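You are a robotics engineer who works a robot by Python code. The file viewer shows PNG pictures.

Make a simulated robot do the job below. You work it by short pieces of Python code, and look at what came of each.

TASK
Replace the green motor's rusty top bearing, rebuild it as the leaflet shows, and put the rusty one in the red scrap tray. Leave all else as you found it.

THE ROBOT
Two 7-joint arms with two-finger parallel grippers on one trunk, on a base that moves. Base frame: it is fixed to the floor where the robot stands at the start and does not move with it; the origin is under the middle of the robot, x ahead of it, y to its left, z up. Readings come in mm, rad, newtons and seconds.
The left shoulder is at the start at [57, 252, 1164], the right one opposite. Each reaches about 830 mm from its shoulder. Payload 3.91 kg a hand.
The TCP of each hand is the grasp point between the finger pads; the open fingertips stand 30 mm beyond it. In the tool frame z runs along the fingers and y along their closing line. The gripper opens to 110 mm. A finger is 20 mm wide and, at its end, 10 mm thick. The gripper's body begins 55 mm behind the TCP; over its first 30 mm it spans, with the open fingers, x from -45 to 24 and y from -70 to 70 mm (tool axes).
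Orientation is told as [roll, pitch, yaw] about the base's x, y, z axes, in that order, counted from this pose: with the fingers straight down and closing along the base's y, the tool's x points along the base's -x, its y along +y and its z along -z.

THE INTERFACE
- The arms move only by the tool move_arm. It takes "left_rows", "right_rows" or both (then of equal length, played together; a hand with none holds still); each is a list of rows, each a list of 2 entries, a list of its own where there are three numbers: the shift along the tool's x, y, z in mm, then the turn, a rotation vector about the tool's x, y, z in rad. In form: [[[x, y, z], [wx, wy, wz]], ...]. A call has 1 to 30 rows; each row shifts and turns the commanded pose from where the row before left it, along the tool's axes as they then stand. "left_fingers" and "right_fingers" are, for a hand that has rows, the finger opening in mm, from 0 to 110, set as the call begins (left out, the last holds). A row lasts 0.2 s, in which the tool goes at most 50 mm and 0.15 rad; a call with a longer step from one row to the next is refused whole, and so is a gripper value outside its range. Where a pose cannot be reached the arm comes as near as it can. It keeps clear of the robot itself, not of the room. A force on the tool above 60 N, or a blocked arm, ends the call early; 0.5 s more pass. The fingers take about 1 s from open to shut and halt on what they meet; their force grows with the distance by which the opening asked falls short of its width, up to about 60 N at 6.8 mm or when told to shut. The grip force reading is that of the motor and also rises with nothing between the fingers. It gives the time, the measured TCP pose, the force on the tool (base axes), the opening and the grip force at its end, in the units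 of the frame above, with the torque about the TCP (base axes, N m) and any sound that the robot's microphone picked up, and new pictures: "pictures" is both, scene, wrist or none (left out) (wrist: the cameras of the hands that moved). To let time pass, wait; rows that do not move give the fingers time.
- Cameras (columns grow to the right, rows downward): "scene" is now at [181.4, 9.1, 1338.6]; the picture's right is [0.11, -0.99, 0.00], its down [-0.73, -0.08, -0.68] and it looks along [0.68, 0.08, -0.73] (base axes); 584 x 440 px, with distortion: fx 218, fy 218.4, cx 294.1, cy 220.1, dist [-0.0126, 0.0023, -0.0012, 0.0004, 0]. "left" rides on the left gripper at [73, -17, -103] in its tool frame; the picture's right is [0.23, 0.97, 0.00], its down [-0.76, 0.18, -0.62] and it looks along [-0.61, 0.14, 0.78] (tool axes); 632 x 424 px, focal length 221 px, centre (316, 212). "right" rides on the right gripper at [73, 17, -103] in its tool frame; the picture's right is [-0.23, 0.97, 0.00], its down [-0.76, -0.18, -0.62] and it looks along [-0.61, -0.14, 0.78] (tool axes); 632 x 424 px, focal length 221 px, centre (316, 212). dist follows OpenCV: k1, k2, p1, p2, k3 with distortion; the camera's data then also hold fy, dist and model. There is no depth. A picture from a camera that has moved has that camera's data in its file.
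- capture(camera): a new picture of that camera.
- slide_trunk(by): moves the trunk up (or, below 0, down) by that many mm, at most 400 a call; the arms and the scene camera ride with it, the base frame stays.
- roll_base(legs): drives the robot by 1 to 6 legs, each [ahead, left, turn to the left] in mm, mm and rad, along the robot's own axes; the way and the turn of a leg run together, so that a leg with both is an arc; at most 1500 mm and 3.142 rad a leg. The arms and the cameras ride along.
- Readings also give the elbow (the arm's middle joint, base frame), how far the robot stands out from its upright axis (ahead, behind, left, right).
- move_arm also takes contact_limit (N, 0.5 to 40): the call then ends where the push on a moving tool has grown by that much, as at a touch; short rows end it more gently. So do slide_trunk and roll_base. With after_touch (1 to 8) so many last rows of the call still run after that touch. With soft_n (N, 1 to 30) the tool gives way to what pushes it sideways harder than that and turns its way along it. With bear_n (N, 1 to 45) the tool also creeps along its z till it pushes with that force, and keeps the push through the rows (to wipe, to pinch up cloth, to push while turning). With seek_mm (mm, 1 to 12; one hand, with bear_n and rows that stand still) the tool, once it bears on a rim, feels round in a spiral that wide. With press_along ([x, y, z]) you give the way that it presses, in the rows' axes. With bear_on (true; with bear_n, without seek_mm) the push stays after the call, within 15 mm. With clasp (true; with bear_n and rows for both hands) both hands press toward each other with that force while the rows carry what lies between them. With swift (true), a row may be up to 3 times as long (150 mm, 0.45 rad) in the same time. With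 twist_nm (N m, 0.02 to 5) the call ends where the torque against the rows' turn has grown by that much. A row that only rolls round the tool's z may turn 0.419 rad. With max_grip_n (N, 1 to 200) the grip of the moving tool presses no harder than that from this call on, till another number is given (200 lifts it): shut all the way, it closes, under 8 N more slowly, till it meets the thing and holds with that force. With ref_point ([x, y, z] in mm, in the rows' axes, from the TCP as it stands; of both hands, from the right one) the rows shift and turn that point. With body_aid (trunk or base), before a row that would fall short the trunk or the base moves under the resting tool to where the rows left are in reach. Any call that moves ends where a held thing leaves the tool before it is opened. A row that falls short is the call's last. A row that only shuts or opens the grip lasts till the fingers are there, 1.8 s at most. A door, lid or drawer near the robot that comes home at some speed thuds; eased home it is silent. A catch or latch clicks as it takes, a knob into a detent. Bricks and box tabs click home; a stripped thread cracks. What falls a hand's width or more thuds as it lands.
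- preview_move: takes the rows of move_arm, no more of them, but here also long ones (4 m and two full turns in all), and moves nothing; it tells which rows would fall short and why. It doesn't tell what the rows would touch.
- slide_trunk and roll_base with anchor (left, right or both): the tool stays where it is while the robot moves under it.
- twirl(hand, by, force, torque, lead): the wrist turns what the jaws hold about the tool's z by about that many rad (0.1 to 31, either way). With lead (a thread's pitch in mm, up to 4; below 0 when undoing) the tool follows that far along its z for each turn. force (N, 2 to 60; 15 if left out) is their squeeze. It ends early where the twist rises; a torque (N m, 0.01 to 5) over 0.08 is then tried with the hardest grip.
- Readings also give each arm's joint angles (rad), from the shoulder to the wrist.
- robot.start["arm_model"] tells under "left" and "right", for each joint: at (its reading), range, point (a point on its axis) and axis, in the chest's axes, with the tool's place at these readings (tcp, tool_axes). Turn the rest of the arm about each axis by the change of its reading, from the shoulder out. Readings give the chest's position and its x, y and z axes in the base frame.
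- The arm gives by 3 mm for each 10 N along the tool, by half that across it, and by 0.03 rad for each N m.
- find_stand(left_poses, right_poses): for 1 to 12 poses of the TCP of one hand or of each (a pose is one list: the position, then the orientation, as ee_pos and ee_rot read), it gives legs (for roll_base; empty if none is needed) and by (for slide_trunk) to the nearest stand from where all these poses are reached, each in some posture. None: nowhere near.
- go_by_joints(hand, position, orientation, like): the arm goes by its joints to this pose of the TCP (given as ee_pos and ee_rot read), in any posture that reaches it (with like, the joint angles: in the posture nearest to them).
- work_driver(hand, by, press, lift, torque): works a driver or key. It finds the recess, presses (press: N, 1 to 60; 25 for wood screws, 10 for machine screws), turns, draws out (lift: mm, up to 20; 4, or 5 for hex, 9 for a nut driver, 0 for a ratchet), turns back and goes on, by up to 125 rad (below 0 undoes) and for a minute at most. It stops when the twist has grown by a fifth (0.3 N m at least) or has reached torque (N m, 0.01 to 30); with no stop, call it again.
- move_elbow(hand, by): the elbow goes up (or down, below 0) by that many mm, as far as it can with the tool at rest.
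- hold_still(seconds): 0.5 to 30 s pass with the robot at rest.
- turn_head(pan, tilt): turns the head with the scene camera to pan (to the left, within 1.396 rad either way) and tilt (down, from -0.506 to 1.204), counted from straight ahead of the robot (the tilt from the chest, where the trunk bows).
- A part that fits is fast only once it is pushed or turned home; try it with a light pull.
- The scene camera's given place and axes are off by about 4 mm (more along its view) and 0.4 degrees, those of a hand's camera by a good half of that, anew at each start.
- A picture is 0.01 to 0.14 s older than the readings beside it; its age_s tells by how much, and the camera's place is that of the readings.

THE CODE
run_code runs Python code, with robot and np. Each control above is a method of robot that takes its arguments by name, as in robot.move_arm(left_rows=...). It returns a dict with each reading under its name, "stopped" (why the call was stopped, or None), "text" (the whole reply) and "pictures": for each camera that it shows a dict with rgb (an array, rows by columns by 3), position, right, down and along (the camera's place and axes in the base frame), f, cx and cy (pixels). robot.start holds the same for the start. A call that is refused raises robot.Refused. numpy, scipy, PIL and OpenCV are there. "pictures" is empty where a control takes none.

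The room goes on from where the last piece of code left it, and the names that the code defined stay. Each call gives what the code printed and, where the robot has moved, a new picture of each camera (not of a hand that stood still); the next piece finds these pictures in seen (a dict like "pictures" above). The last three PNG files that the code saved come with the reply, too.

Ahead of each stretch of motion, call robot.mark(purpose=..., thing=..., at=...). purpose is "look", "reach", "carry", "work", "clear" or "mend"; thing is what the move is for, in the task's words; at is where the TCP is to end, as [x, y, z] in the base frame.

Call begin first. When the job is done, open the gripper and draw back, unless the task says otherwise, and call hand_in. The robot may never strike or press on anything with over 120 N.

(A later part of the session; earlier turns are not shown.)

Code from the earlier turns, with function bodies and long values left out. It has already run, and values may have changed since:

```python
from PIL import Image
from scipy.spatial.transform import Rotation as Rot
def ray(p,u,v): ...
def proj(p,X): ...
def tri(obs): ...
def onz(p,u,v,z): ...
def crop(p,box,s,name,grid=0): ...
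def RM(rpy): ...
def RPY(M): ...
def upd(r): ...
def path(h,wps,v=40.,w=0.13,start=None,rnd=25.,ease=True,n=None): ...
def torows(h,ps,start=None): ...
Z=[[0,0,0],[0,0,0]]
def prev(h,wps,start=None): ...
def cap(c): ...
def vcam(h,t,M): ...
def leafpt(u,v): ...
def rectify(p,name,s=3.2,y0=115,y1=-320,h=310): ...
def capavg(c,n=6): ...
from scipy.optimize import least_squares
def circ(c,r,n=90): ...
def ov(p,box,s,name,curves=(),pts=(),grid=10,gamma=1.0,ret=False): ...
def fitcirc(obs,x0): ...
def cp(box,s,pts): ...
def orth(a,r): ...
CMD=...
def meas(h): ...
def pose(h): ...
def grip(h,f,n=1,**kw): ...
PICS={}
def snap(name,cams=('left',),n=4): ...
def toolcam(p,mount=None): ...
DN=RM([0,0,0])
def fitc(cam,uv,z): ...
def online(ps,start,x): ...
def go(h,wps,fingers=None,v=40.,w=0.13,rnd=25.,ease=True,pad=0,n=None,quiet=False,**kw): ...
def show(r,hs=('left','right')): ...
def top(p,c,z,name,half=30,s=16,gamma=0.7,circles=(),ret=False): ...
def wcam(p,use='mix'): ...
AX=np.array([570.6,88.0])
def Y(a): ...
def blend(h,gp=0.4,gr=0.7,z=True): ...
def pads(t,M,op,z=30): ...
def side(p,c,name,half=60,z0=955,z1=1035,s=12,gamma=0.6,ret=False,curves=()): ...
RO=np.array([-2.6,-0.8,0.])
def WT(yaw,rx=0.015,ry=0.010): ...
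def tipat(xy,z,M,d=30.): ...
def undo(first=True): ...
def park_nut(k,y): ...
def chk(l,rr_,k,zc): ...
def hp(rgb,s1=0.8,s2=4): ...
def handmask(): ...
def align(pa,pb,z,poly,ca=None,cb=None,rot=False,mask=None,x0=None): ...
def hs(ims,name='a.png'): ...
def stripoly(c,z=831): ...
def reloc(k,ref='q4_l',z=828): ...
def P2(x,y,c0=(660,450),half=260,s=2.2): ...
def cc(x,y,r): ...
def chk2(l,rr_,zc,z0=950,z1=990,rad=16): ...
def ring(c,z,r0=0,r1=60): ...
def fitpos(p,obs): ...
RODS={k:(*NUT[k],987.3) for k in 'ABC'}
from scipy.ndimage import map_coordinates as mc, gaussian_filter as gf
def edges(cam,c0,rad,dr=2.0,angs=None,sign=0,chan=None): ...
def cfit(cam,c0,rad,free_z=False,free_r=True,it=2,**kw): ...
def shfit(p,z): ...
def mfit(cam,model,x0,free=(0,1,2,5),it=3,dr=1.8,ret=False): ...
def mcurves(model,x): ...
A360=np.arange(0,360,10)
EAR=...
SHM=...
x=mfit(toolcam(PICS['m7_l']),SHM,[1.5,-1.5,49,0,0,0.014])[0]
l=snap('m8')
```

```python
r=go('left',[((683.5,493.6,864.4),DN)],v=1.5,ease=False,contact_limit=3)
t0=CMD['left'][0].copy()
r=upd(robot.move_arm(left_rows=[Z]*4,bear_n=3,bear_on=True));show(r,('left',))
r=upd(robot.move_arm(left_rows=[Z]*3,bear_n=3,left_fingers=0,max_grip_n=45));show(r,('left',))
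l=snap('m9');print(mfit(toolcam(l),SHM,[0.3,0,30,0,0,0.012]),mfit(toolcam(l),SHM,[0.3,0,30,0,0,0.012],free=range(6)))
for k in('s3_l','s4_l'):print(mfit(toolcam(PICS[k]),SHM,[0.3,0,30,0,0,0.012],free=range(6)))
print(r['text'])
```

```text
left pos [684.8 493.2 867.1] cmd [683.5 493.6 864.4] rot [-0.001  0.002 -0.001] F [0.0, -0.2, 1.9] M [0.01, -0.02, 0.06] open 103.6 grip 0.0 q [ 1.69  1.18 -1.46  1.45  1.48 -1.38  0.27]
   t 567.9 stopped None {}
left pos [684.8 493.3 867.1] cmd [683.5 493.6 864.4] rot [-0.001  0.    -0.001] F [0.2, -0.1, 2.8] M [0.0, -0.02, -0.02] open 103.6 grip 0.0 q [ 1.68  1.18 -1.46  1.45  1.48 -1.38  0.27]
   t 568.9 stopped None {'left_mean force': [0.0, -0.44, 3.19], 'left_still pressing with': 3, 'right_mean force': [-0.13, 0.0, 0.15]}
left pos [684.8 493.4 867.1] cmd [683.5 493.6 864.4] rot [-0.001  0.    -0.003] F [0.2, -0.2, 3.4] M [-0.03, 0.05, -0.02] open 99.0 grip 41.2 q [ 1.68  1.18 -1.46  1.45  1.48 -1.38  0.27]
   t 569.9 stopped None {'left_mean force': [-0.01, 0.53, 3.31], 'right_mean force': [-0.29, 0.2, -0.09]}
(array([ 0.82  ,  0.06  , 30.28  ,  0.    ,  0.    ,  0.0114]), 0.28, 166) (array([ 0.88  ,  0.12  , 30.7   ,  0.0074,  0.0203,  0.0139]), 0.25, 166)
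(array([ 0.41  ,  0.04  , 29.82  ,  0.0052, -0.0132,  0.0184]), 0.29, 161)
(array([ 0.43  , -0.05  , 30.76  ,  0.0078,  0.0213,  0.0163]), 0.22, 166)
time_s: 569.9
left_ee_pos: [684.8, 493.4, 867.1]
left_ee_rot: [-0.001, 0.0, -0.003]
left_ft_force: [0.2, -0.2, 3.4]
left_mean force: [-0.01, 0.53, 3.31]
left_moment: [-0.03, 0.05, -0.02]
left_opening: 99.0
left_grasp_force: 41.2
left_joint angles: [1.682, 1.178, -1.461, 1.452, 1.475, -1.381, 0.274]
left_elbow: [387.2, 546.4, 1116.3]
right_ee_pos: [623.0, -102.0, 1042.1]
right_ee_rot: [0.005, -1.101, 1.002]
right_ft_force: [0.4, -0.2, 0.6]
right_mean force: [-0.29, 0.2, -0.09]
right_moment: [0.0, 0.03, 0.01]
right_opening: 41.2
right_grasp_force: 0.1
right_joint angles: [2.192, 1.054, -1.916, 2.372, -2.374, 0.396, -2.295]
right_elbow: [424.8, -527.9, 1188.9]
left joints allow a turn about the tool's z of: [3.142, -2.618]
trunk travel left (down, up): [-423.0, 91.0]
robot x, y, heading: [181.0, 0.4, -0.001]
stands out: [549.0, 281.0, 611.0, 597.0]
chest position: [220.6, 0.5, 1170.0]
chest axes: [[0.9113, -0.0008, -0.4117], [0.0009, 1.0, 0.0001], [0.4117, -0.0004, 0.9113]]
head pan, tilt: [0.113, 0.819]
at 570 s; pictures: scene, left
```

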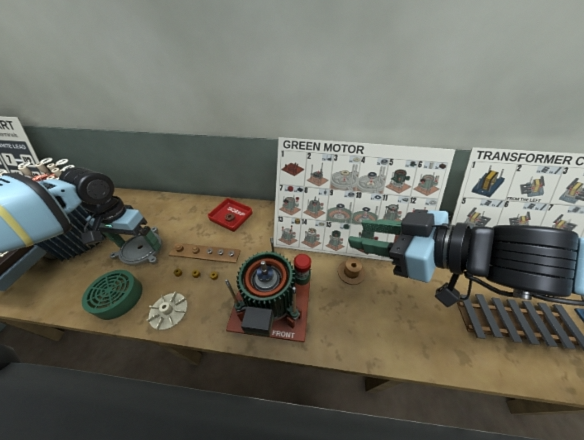

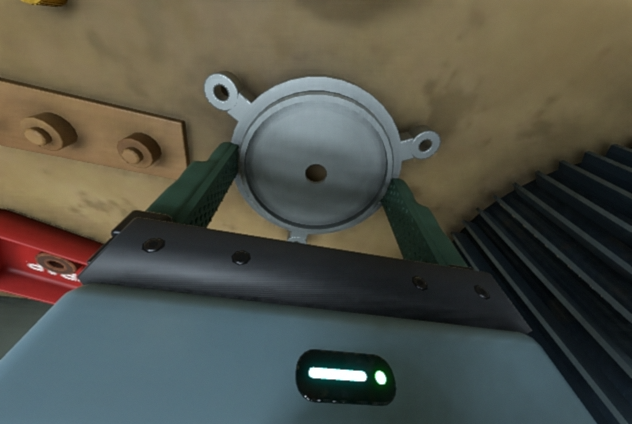

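```python
robot.mark(purpose='carry',thing='top end shield',at=[571,88,1003])
t=CMD['left'][0].copy()
go('left',[(t+[0,0,12],None)],v=6,ease=False)
r=go('left',[((680,480,960),None),((610,260,1078),None),((571.0,88,1078),None),((571.0,88,1056),None)],v=34,rnd=30)
l,rr_=snap('m10',('left','right'))
print(mfit(toolcam(l),SHM,[0.8,0,30,0,0,0.012]))
a=side(rr_,AX+RO[:2],None,half=85,z0=945,z1=1045,s=8,ret=True);a0=side(PICS['s3_r'],AX+RO[:2],None,half=85,z0=945,z1=1045,s=8,ret=True)
Image.fromarray(np.vstack([np.array(a),np.array(a0)])).save('a.png')
hs([PICS[k]['rgb'][:300,120:520].repeat(2,0).repeat(2,1) for k in('m10_l','s3_l')],'b.png')
```

```text
left pos [684.3 495.6 875.8] cmd [683.5 493.6 876.4] rot [-0.001  0.001 -0.003] F [0.4, -1.3, -2.2] M [0.01, -0.03, -0.01] open 99.0 grip 40.8 q [ 1.7   1.18 -1.45  1.46  1.48 -1.4   0.28]
   t 570.8 stopped None {}
left pos [ 572.    87.8 1056. ] cmd [ 571.   88. 1056.] rot [-0.003  0.001 -0.003] F [-0.2, 0.6, -2.6] M [-0.04, 0.02, 0.05] open 99.0 grip 41.7 q [ 2.09  0.52 -1.42  2.06  1.75 -1.71  1.56]
   t 574.9 stopped None {}
(array([ 0.8   ,  0.18  , 30.12  ,  0.    ,  0.    ,  0.0148]), 0.33, 160)
at 575 s; pictures: scene, left, a.png, b.png
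```

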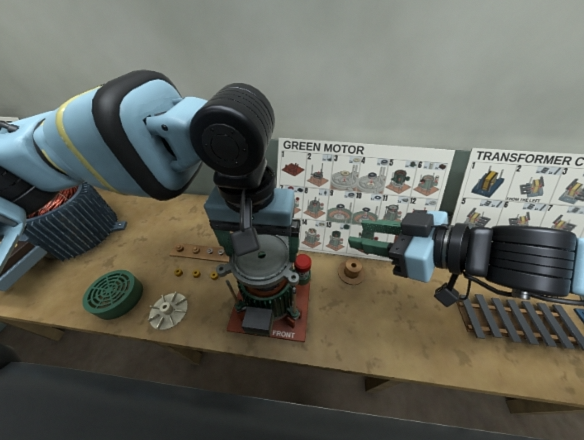

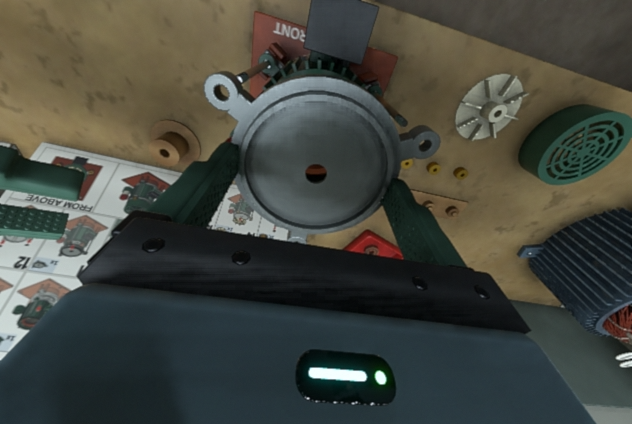

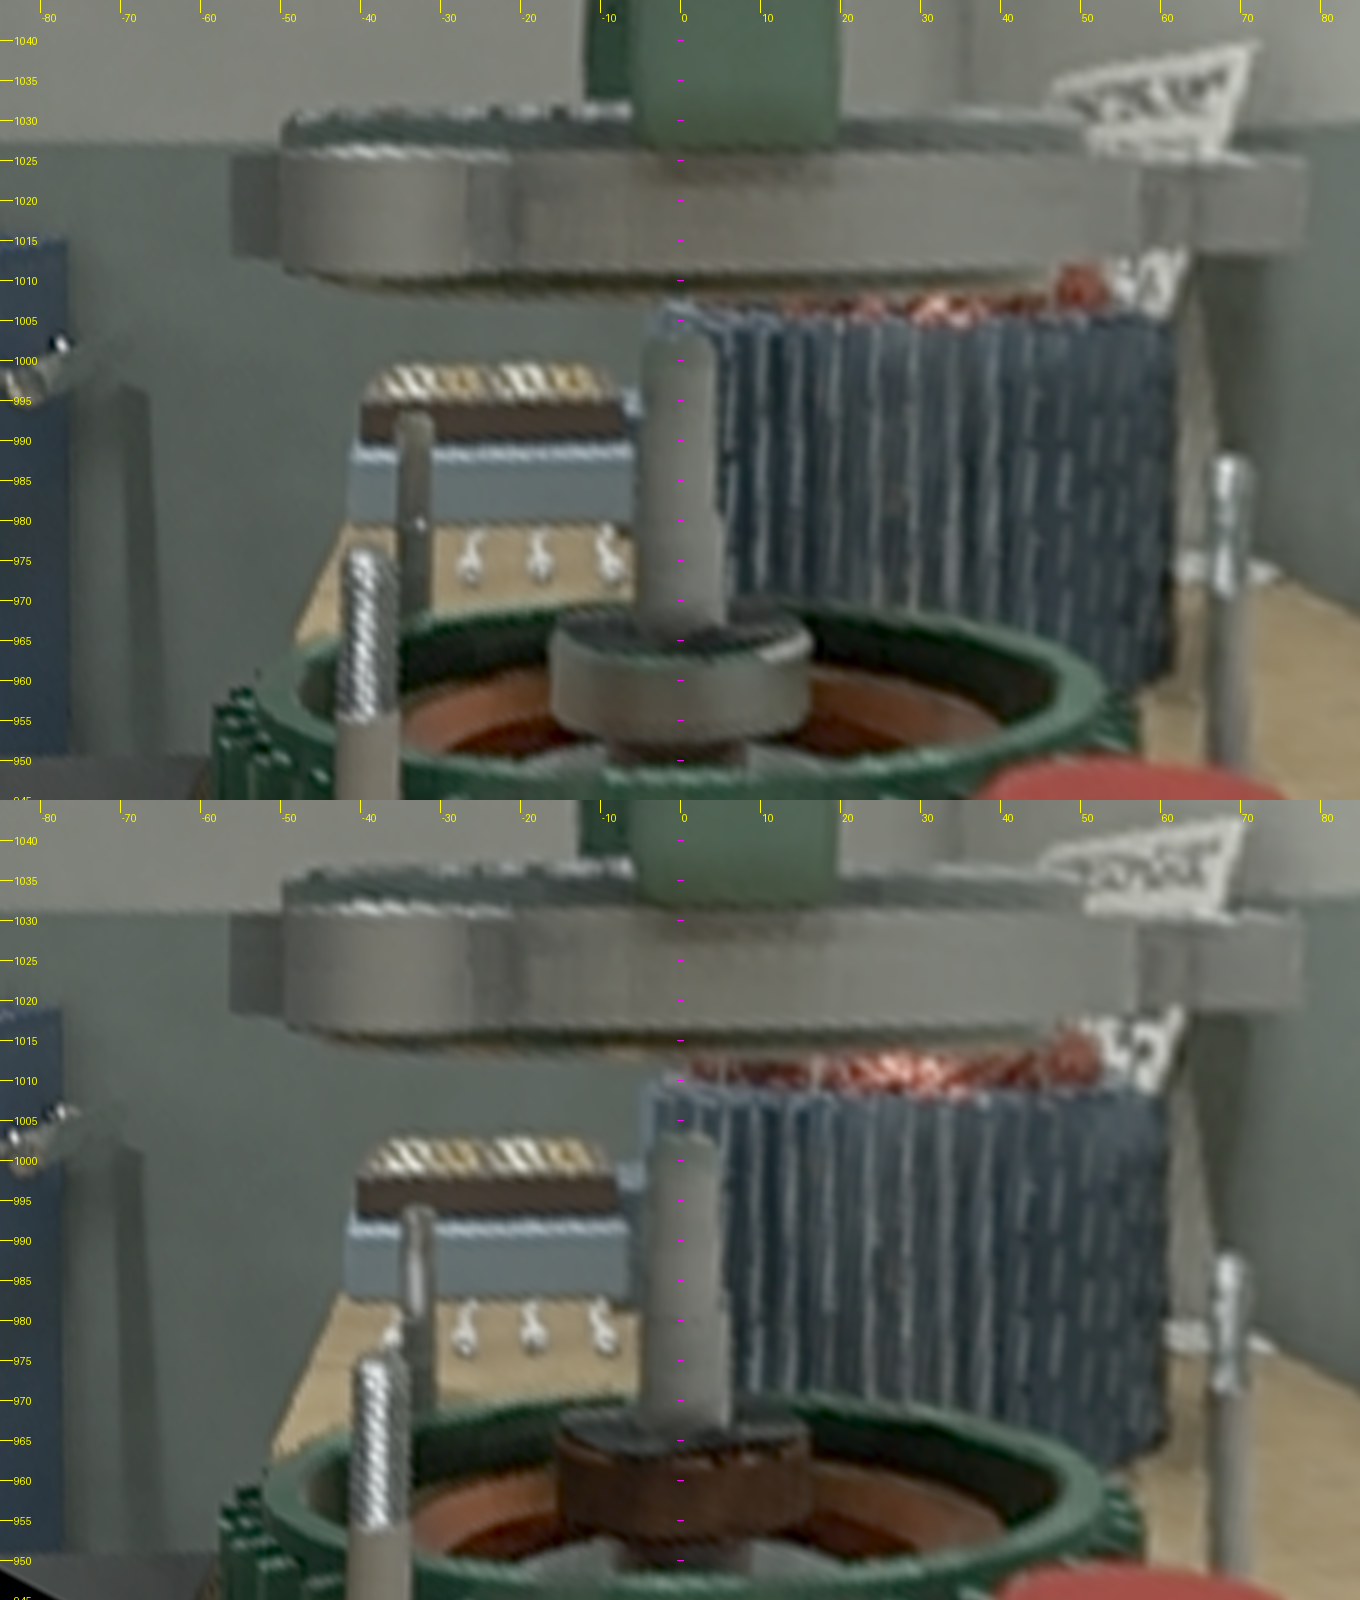

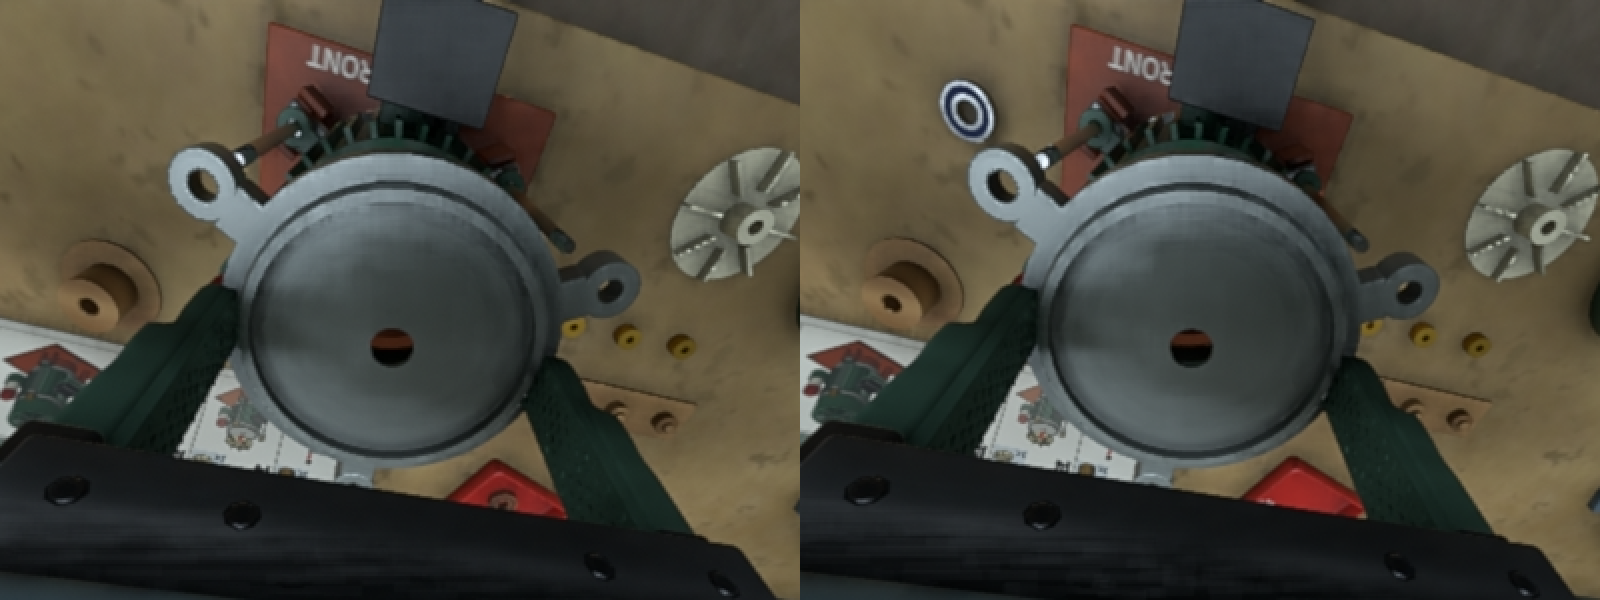

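```python
def rodview(k,ret=True):
    p=PICS[k];c=wcam(p,'meas');out=[]
    for r_ in 'BA':
        uv=proj(c,RODS[r_])[0].round().astype(int)
        out.append(np.array(ov(c,(uv[0]-20,uv[1]-20,uv[0]+20,uv[1]+20),12,None,gamma=0.7,ret=True,curves=[circ(RODS[r_],3,16)],grid=5)))
    return np.vstack(out)
hs([rodview(k) for k in('m10_l','s3_l','s2_l','s1_l')])
print(RODS)
```

```text
{'A': (np.float64(537.0), np.float64(149.2), 987.3), 'B': (np.float64(535.2), np.float64(27.3), 987.3), 'C': (np.float64(640.8), np.float64(87.0), 987.3)}
at 575 s; pictures: a.png
```

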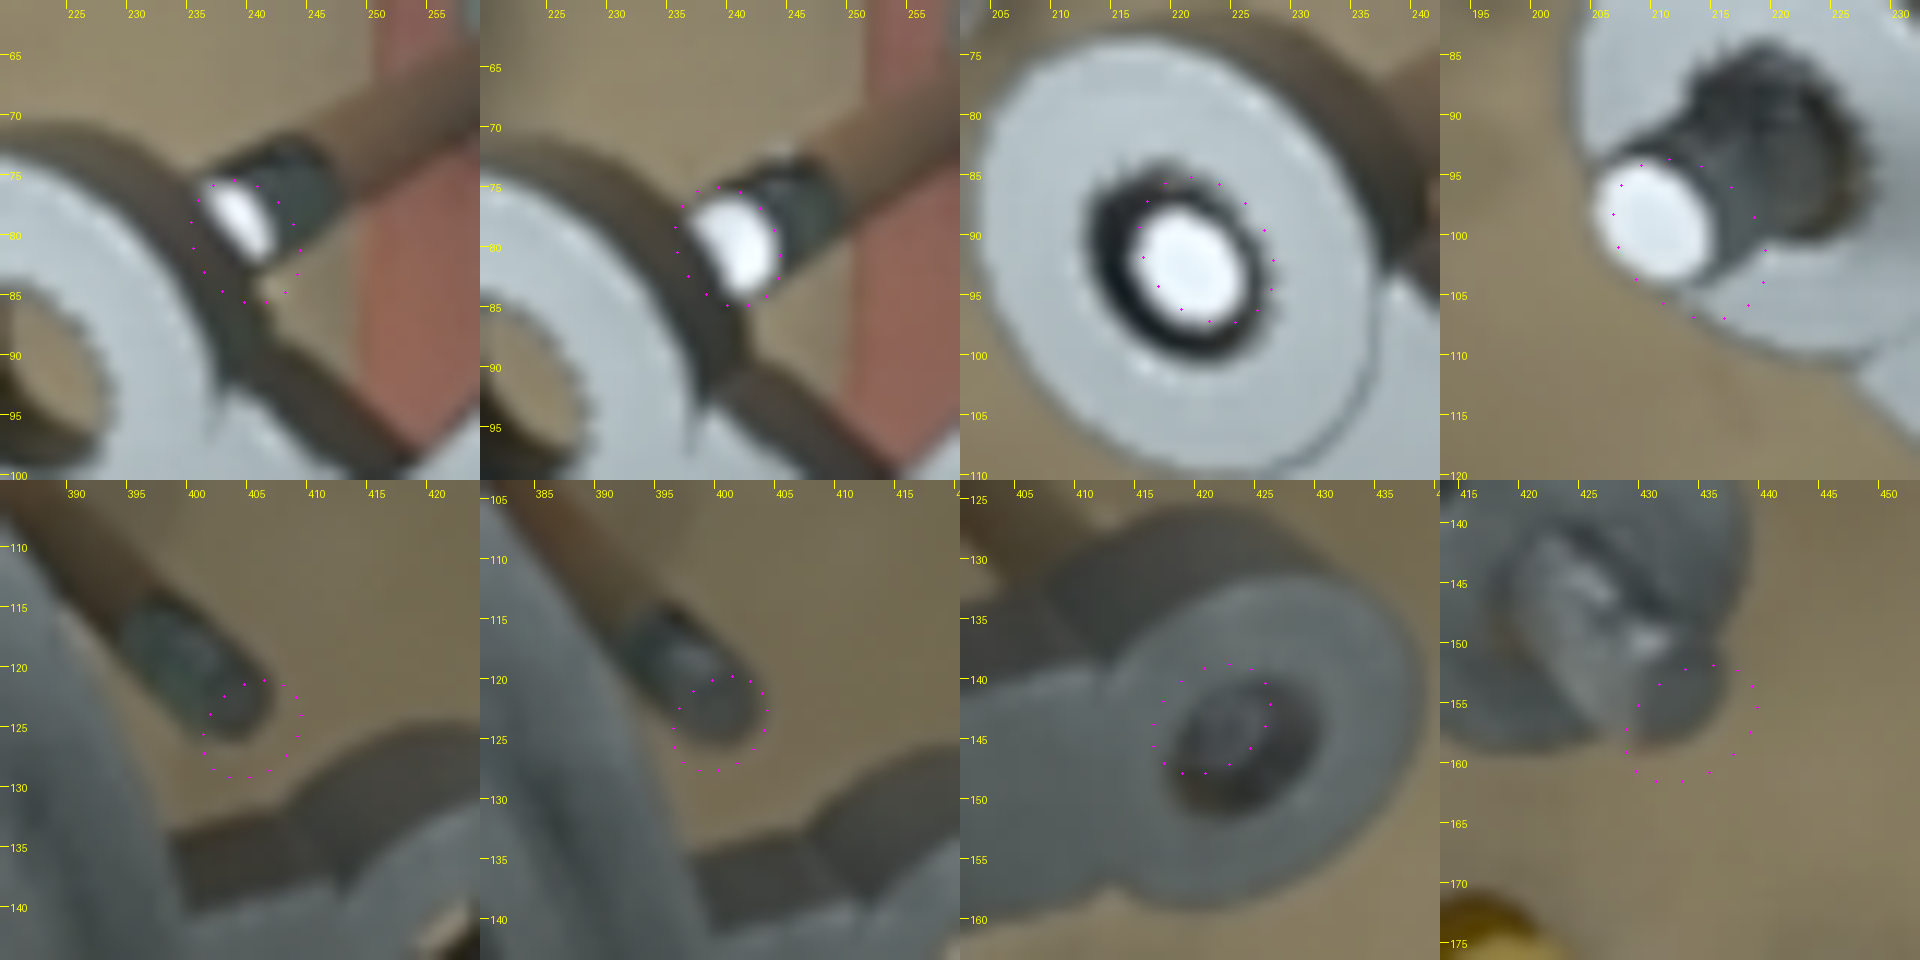

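```python
def rods_tool(k,uB,uA,D=121.6):
    c=toolcam(PICS[k])
    f=lambda z:np.linalg.norm(onz(c,*uB,z)-onz(c,*uA,z))-D
    from scipy.optimize import brentq
    z=brentq(f,0,200);B,A=onz(c,*uB,z),onz(c,*uA,z);d=(A-B)/D;mid=(A+B)/2
    yaw=np.arctan2(-d[0],d[1]);cen=mid-35.1*np.array([np.cos(yaw),np.sin(yaw),0])
    return cen.round(2),round(yaw,4),B.round(2),A.round(2)
for k,uB,uA in [('m10_l',(238.1,79.2),(403.6,122.7)),('s3_l',(240.6,79.8),(400.7,122.5)),('s2_l',(221.3,92.4),(421.8,144)),('s1_l',(210.3,98.8),(433.3,154.8))]:
    print(k,rods_tool(k,uB,uA),PICS[k]['meas'][0],PICS[k]['cmd'][0])
```

```text
m10_l (array([ 1.57, -1.26, 69.74]), np.float64(0.0056), array([ 37.01, -61.86,  69.74]), array([36.33, 59.74, 69.74])) [ 572.    87.8 1056. ] [ 571.   88. 1056.]
s3_l (array([ 0.27, -1.17, 75.34]), np.float64(0.0091), array([ 35.92, -61.65,  75.34]), array([34.81, 59.95, 75.34])) [ 570.7   89.2 1062.3] [ 570.6   88.  1062. ]
s2_l (array([ 0.13, -0.5 , 32.91]), np.float64(0.0111), array([ 35.91, -60.91,  32.91]), array([34.56, 60.68, 32.91])) [ 571.2   87.9 1022.2] [ 570.6   88.  1021. ]
s1_l (array([ 0.41, -0.3 , 16.31]), np.float64(0.0108), array([ 36.17, -60.71,  16.31]), array([34.85, 60.88, 16.31])) [ 570.7   86.8 1004.1] [ 570.6   88.  1003.2]
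at 575 s; pictures: none, as the robot has not moved
```

```python
r=go('left',[((570.3,87.0,1047),Y(0.002)),((570.3,87.0,1031.5),None)],v=4.5,rnd=2,contact_limit=3)
l,rr_=snap('m11',('left','right'))
a=side(rr_,AX+RO[:2],None,half=85,z0=945,z1=1020,s=10,ret=True)
a.save('a.png')
c=toolcam(l);z=CMD['left'][0][2]
hs([ov(c,(295,152,335,192),16,None,gamma=0.6,ret=True,curves=[circ((0.8,0.18,z-1003.7),4.0,20)],grid=5),ov(c,(200,65,260,125),10.67,None,gamma=0.6,ret=True,curves=[circ((36.5,-60.6,z-987.3),3,20),circ((36.5,-60.6,z-960),3,20)],grid=5),ov(c,(380,100,440,160),10.67,None,gamma=0.6,ret=True,curves=[circ((35.4,61,z-987.3),3,20),circ((35.4,61,z-960),3,20)],grid=5)],'b.png')
```

```text
left pos [ 571.    87.9 1031.7] cmd [ 570.3   87.  1031.5] rot [-0.001  0.001 -0.003] F [-0.4, 0.2, -2.2] M [0.0, 0.02, 0.02] open 99.0 grip 41.1 q [ 2.05  0.52 -1.44  2.08  1.69 -1.68  1.56]
   t 576.8 stopped None {}
at 577 s; pictures: scene, left, a.png, b.png
```

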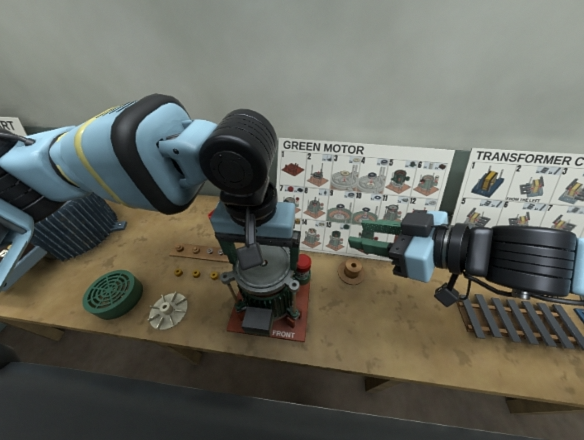

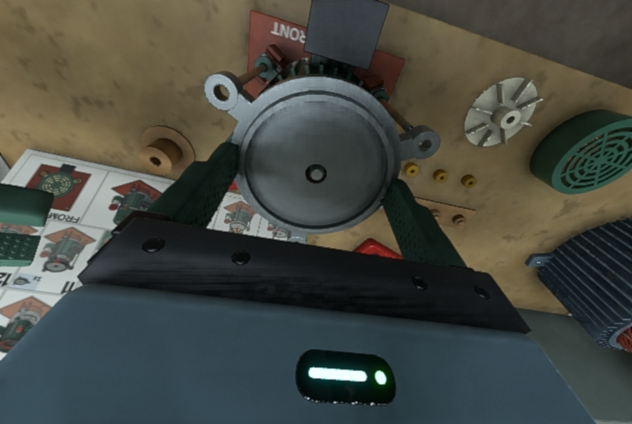

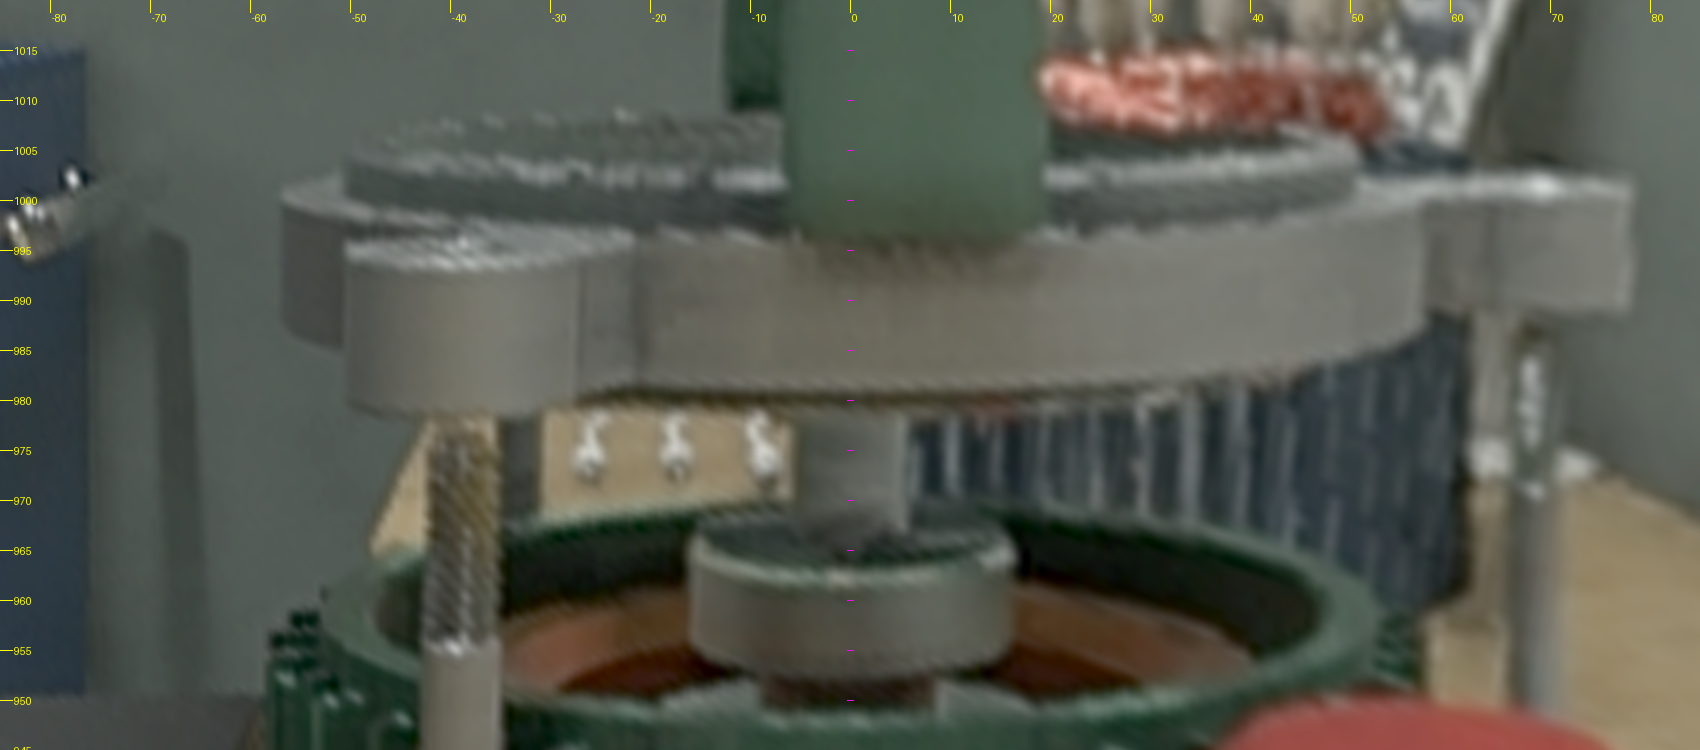

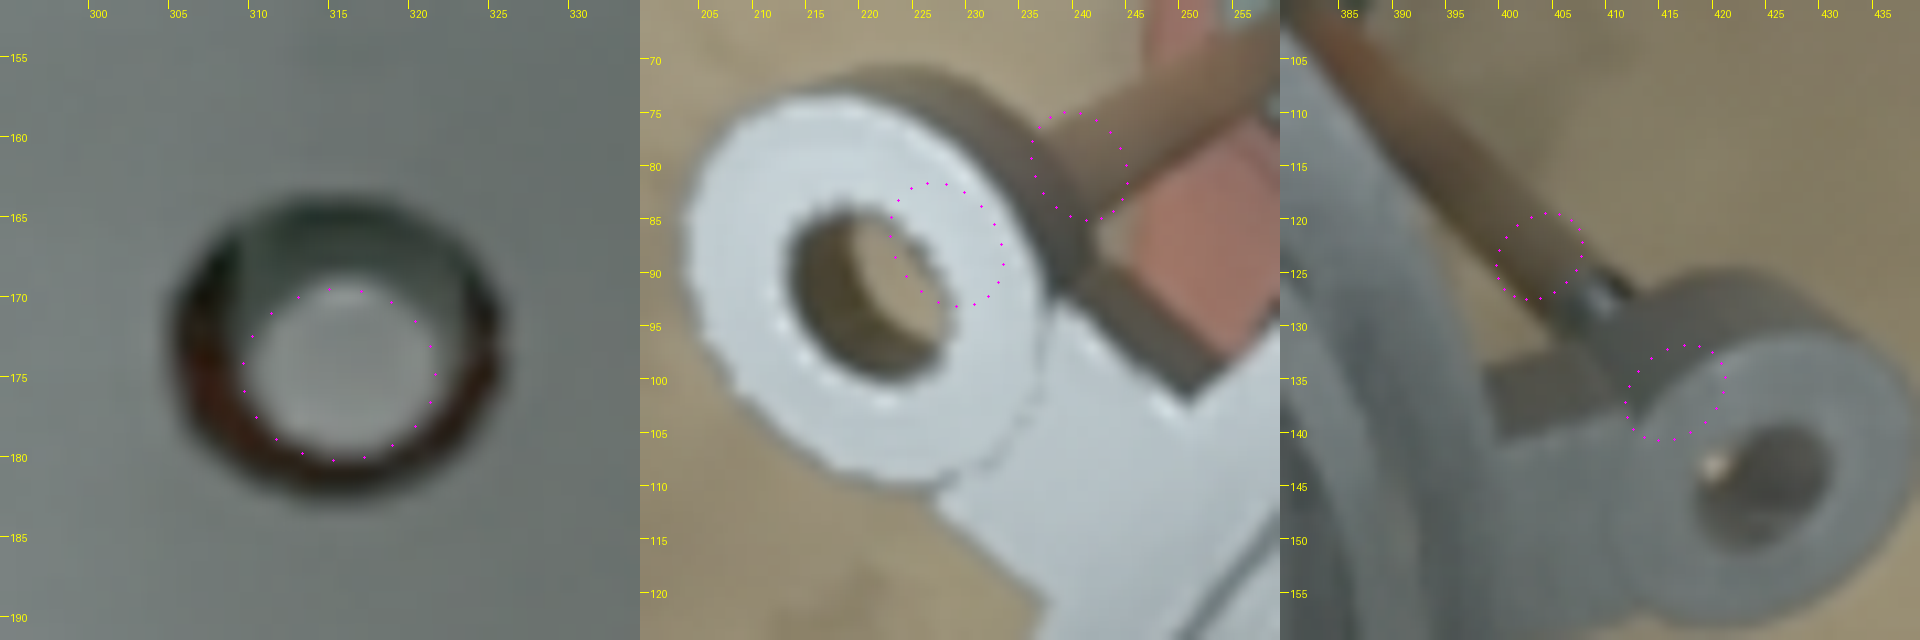

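```python
r=go('left',[((570.1,87.1,1029),None),((570.1,87.1,1002),None)],v=2.2,rnd=0.5,contact_limit=4,ease=False)
l,rr_=snap('m12',('left','right'))
a=side(rr_,AX+RO[:2],None,half=85,z0=940,z1=1005,s=10,ret=True);a0=side(PICS['s1_r'],AX+RO[:2],None,half=85,z0=940,z1=1005,s=10,ret=True)
Image.fromarray(np.vstack([np.array(a),np.array(a0)])).save('a.png')
hs([rodview(k) for k in('m12_l','s1_l')],'b.png')
```

```text
left pos [ 571.8   89.5 1003.3] cmd [ 570.1   87.1 1003.3] rot [-0.001  0.001 -0.003] F [-0.6, -0.6, -1.6] M [0.02, -0.02, 0.0] open 99.0 grip 41.0 q [ 2.    0.53 -1.48  2.09  1.63 -1.65  1.56]
   t 580.4 stopped stopped in row 14 (left hand): the force on the tool changed by as much as was asked; the commanded pose now lies on the row's line, as far along as the tool got {}
at 580 s; pictures: scene, left, a.png, b.png
```

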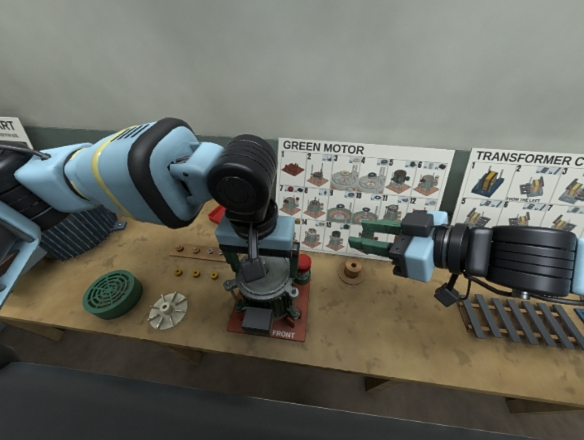

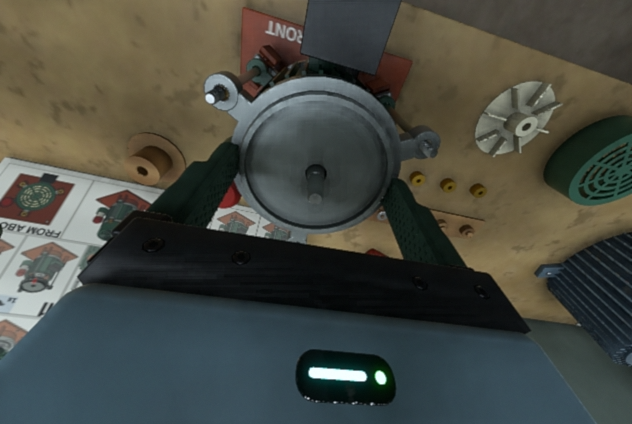

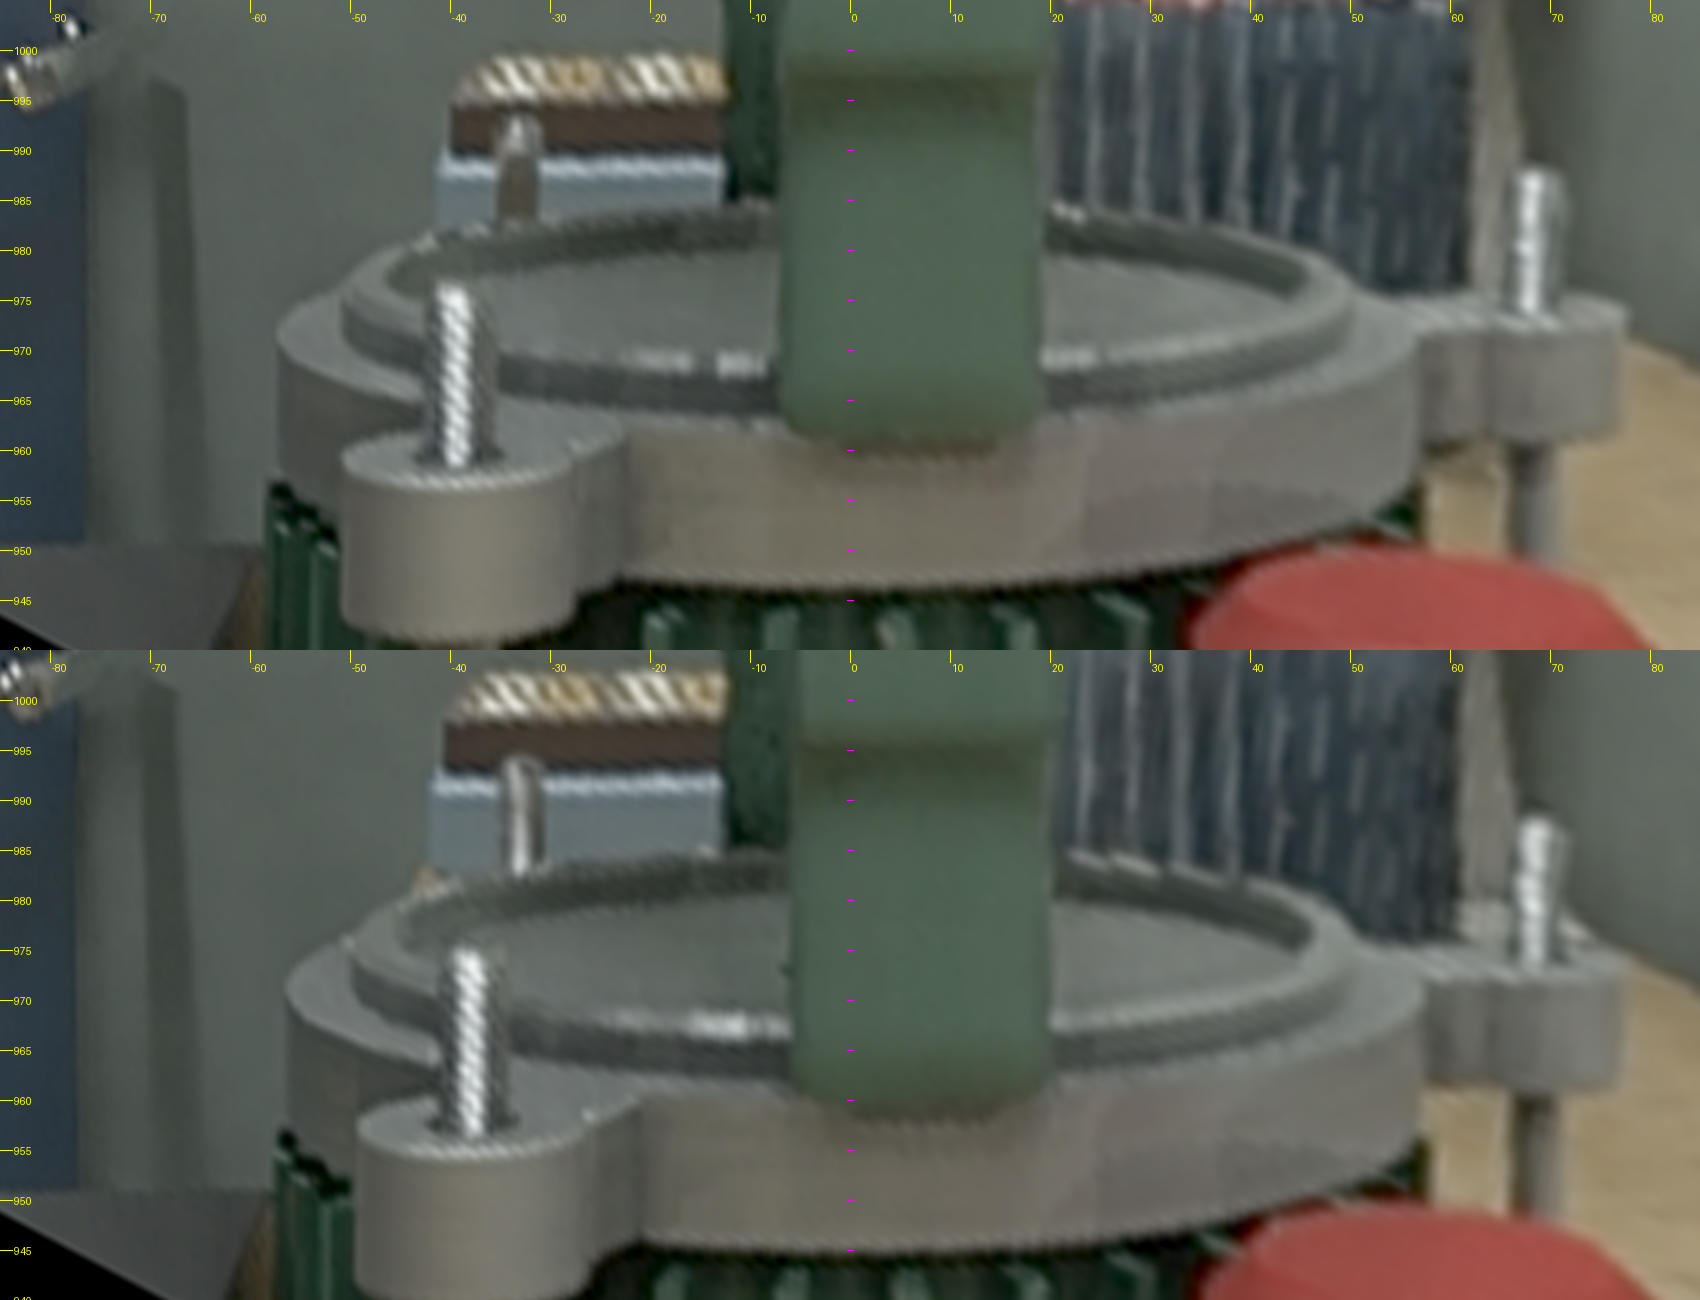

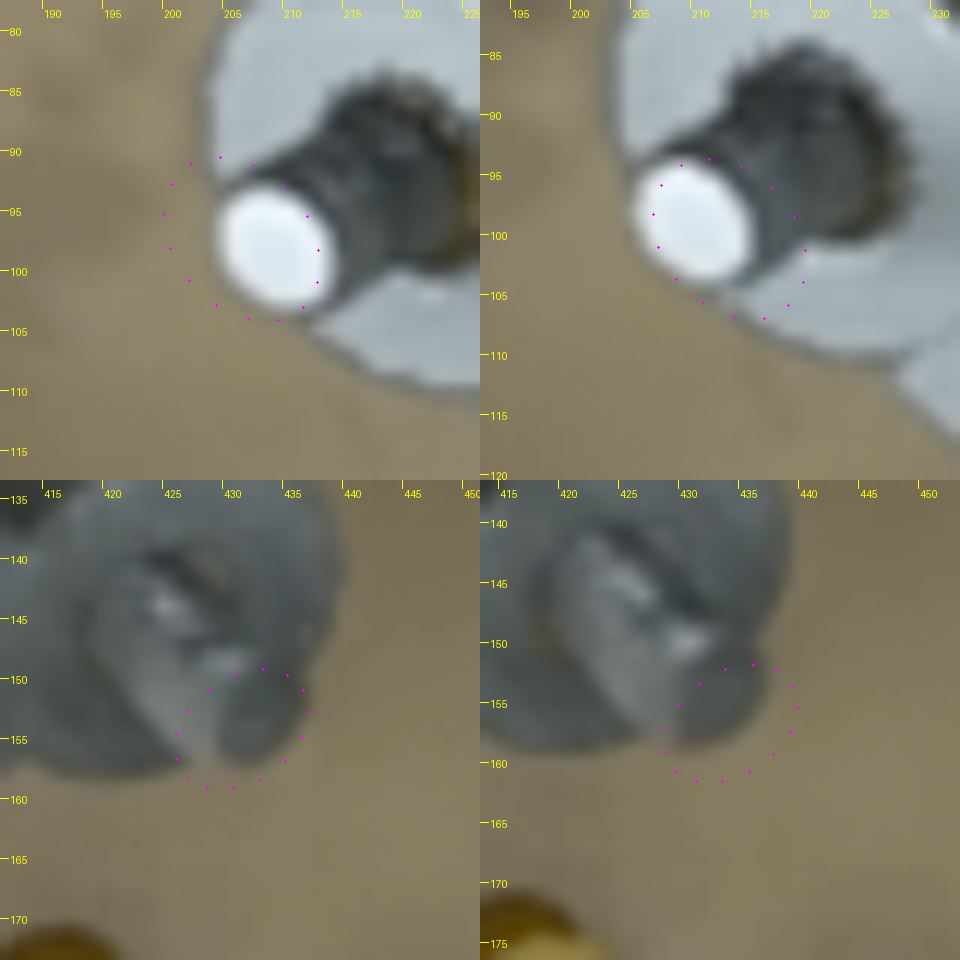

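```python
robot.mark(purpose='work',thing='top end shield',at=[570.5,88,1003])
r=upd(robot.move_arm(left_rows=[Z]*5,bear_n=12));show(r,('left',))
l=snap('m13');hs([rodview(k) for k in('m12_l','m13_l')],'b.png')
for k in PICS:
    if k[0] in 'pqrw' and k.endswith('_l'): print(k,PICS[k]['meas'][0],PICS[k]['cmd'][0].round(1),PICS[k]['open'],Rot.from_matrix(DN.T@PICS[k]['meas'][1]).as_rotvec().round(3))
```

```text
left pos [ 572.    89.3 1003. ] cmd [ 570.1   87.1 1003.3] rot [-0.001 -0.002 -0.003] F [-1.7, 2.0, 9.4] M [0.09, 0.02, -0.01] open 99.0 grip 41.5 q [ 2.    0.53 -1.48  2.09  1.62 -1.65  1.56]
   t 581.5 stopped None {'left_mean force': [-0.26, 0.96, 9.32], 'right_mean force': [0.03, 0.14, -0.26]}
w0_l [ 533.7   25.6 1021.8] [ 535.2   27.3 1022. ] 24.6 [-0.006  0.002 -1.   ]
w1_l [ 534.1   28.  1008.1] [ 535.2   27.3 1008. ] 24.6 [-0.005  0.002 -0.998]
w2_l [ 535.1   27.8 1004.9] [ 536.    26.9 1003.5] 24.6 [-0.005  0.002 -0.998]
w3_l [ 534.5   26.1 1002.5] [ 536.3   26.7 1002.7] 17.8 [-0.005  0.002 -0.998]
w4_l [ 535.    27.3 1004.7] [ 535.2   27.8 1004.7] 21.4 [ 0.021  0.003 -0.618]
w5_l [ 534.9   27.4 1004.8] [ 535.2   27.8 1004.7] 14.3 [ 0.021  0.003 -0.618]
w6_l [ 536.    27.8 1012.2] [ 535.2   27.8 1012.7] 14.3 [ 0.021  0.003 -0.618]
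p0_l [693.  223.  914.3] [693.5 223.  915. ] 14.3 [ 0.021  0.003 -0.618]
p1_l [694.8 223.3 891.6] [693.8 222.9 892. ] 14.3 [0.019 0.01  0.001]
p2_l [693.6 225.5 872.2] [693.6 224.8 873.5] 14.3 [ 0.019  0.01  -0.001]
p3_l [695.5 225.1 871. ] [693.6 224.9 871. ] 14.3 [ 0.019  0.008 -0.001]
p4_l [691.9 225.  872.4] [691.3 225.  871.8] 14.3 [ 0.019  0.008 -0.001]
p5_l [692.5 225.3 867.3] [691.3 225.  867.3] 14.3 [ 0.019  0.008 -0.001]
p6_l [689.2 225.9 890.8] [691.3 225.  892.3] 25.3 [ 0.019  0.008 -0.001]
wc0_l [ 642.3   86.4 1006.9] [ 640.3   87.3 1008. ] 21.1 [ 0.016 -0.01  -0.423]
wc1_l [ 638.9   86.6 1004.3] [ 640.1   87.3 1004.3] 21.1 [ 0.016 -0.01  -0.423]
wc2_l [ 638.5   86.4 1004.4] [ 640.1   87.3 1004.3] 14.1 [ 0.017 -0.018 -0.425]
wc3_l [ 638.    88.  1018.1] [ 638.    88.  1018.1] 1.0 [ 0.019 -0.018 -0.422]
wc4_l [ 641.3   86.9 1005.2] [ 640.6   87.2 1006.5] 21.9 [ 0.007 -0.002 -0.422]
wc5_l [ 641.7   87.5 1003.9] [ 640.6   87.2 1004.2] 21.9 [ 0.007 -0.002 -0.422]
wc6_l [ 641.5   87.6 1003.8] [ 640.6   87.2 1003.2] 14.5 [ 0.004 -0.001 -0.422]
wc7_l [ 641.    86.7 1012.2] [ 640.6   87.2 1011.2] 14.5 [ 0.006 -0.002 -0.423]
q1_l [694.1 256.7 876.5] [693.  256.5 876. ] 14.5 [ 0.003 -0.008  0.005]
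q2_l [691.9 255.9 872.2] [690.9 255.9 873. ] 14.5 [ 0.003 -0.01   0.005]
q3_l [692.8 255.3 871.6] [690.9 255.3 871.6] 14.5 [ 0.003 -0.01   0.005]
q4_l [691.2 257.2 866.9] [691.8 255.3 866.9] 14.5 [ 0.003 -0.01   0.005]
q5_l [692.9 257.1 893.2] [691.8 255.3 891.9] 23.6 [ 0.012 -0.01   0.004]
wa0_l [ 537.1  149.3 1008.9] [ 537.   148.9 1008. ] 21.6 [-0.013  0.002  0.63 ]
wa1_l [ 536.   148.3 1005. ] [ 537.   148.9 1004.2] 21.6 [-0.01   0.001  0.63 ]
wa2_l [ 536.   148.  1004.9] [ 537.   148.9 1003.2] 14.5 [-0.004  0.001  0.632]
r1_l [690.2 288.5 875.4] [692.2 287.9 877. ] 14.5 [-0.006  0.002  0.001]
r2_l [693.4 286.9 871.3] [693.8 288.  871.3] 14.5 [-0.006  0.002  0.001]
r3_l [693.7 289.  866.4] [694.7 288.  866.4] 14.5 [-0.006  0.002  0.001]
r4_l [693.6 287.8 892.9] [694.7 288.  891.4] 23.5 [-0.006  0.002  0.001]
at 582 s; pictures: scene, b.png
```

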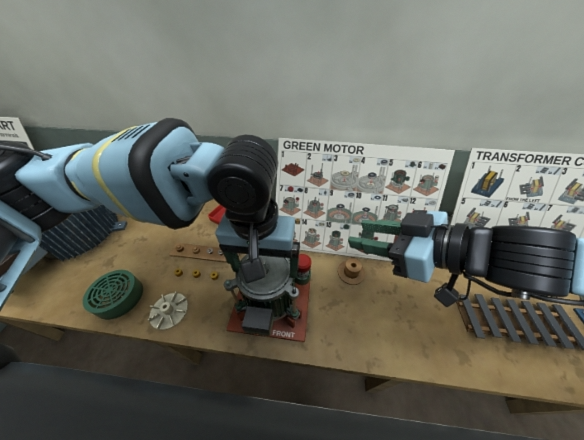

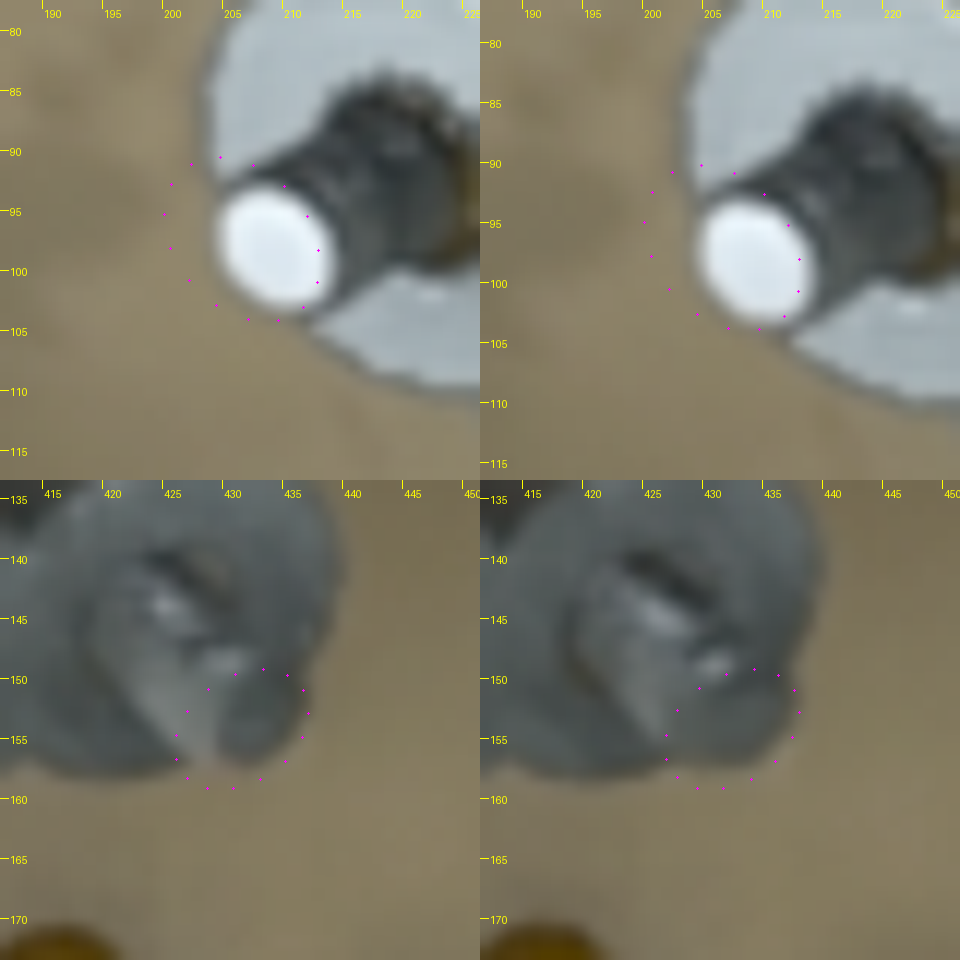

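```python
robot.mark(purpose='clear',thing='top end shield',at=[570.5,88,1045])
CMD['left']=(np.array([570.3,87.5,1001.0]),Y(0.0))
go('left',[((570.3,87.5,1003.2),None)],v=3,ease=False,fingers=107,pad=1,quiet=True)
r=go('left',[((570.3,87.5,1045),None)],v=20)
```

```text
left pos [ 570.1   87.8 1045. ] cmd [ 570.3   87.5 1045. ] rot [ 0.001 -0.002 -0.002] F [0.8, 0.6, -0.3] M [0.03, 0.0, 0.0] open 107.0 grip 0.0 q [ 2.06  0.52 -1.41  2.08  1.71 -1.71  1.57]
   t 583.4 stopped None {}
at 583 s; pictures: scene, left
```

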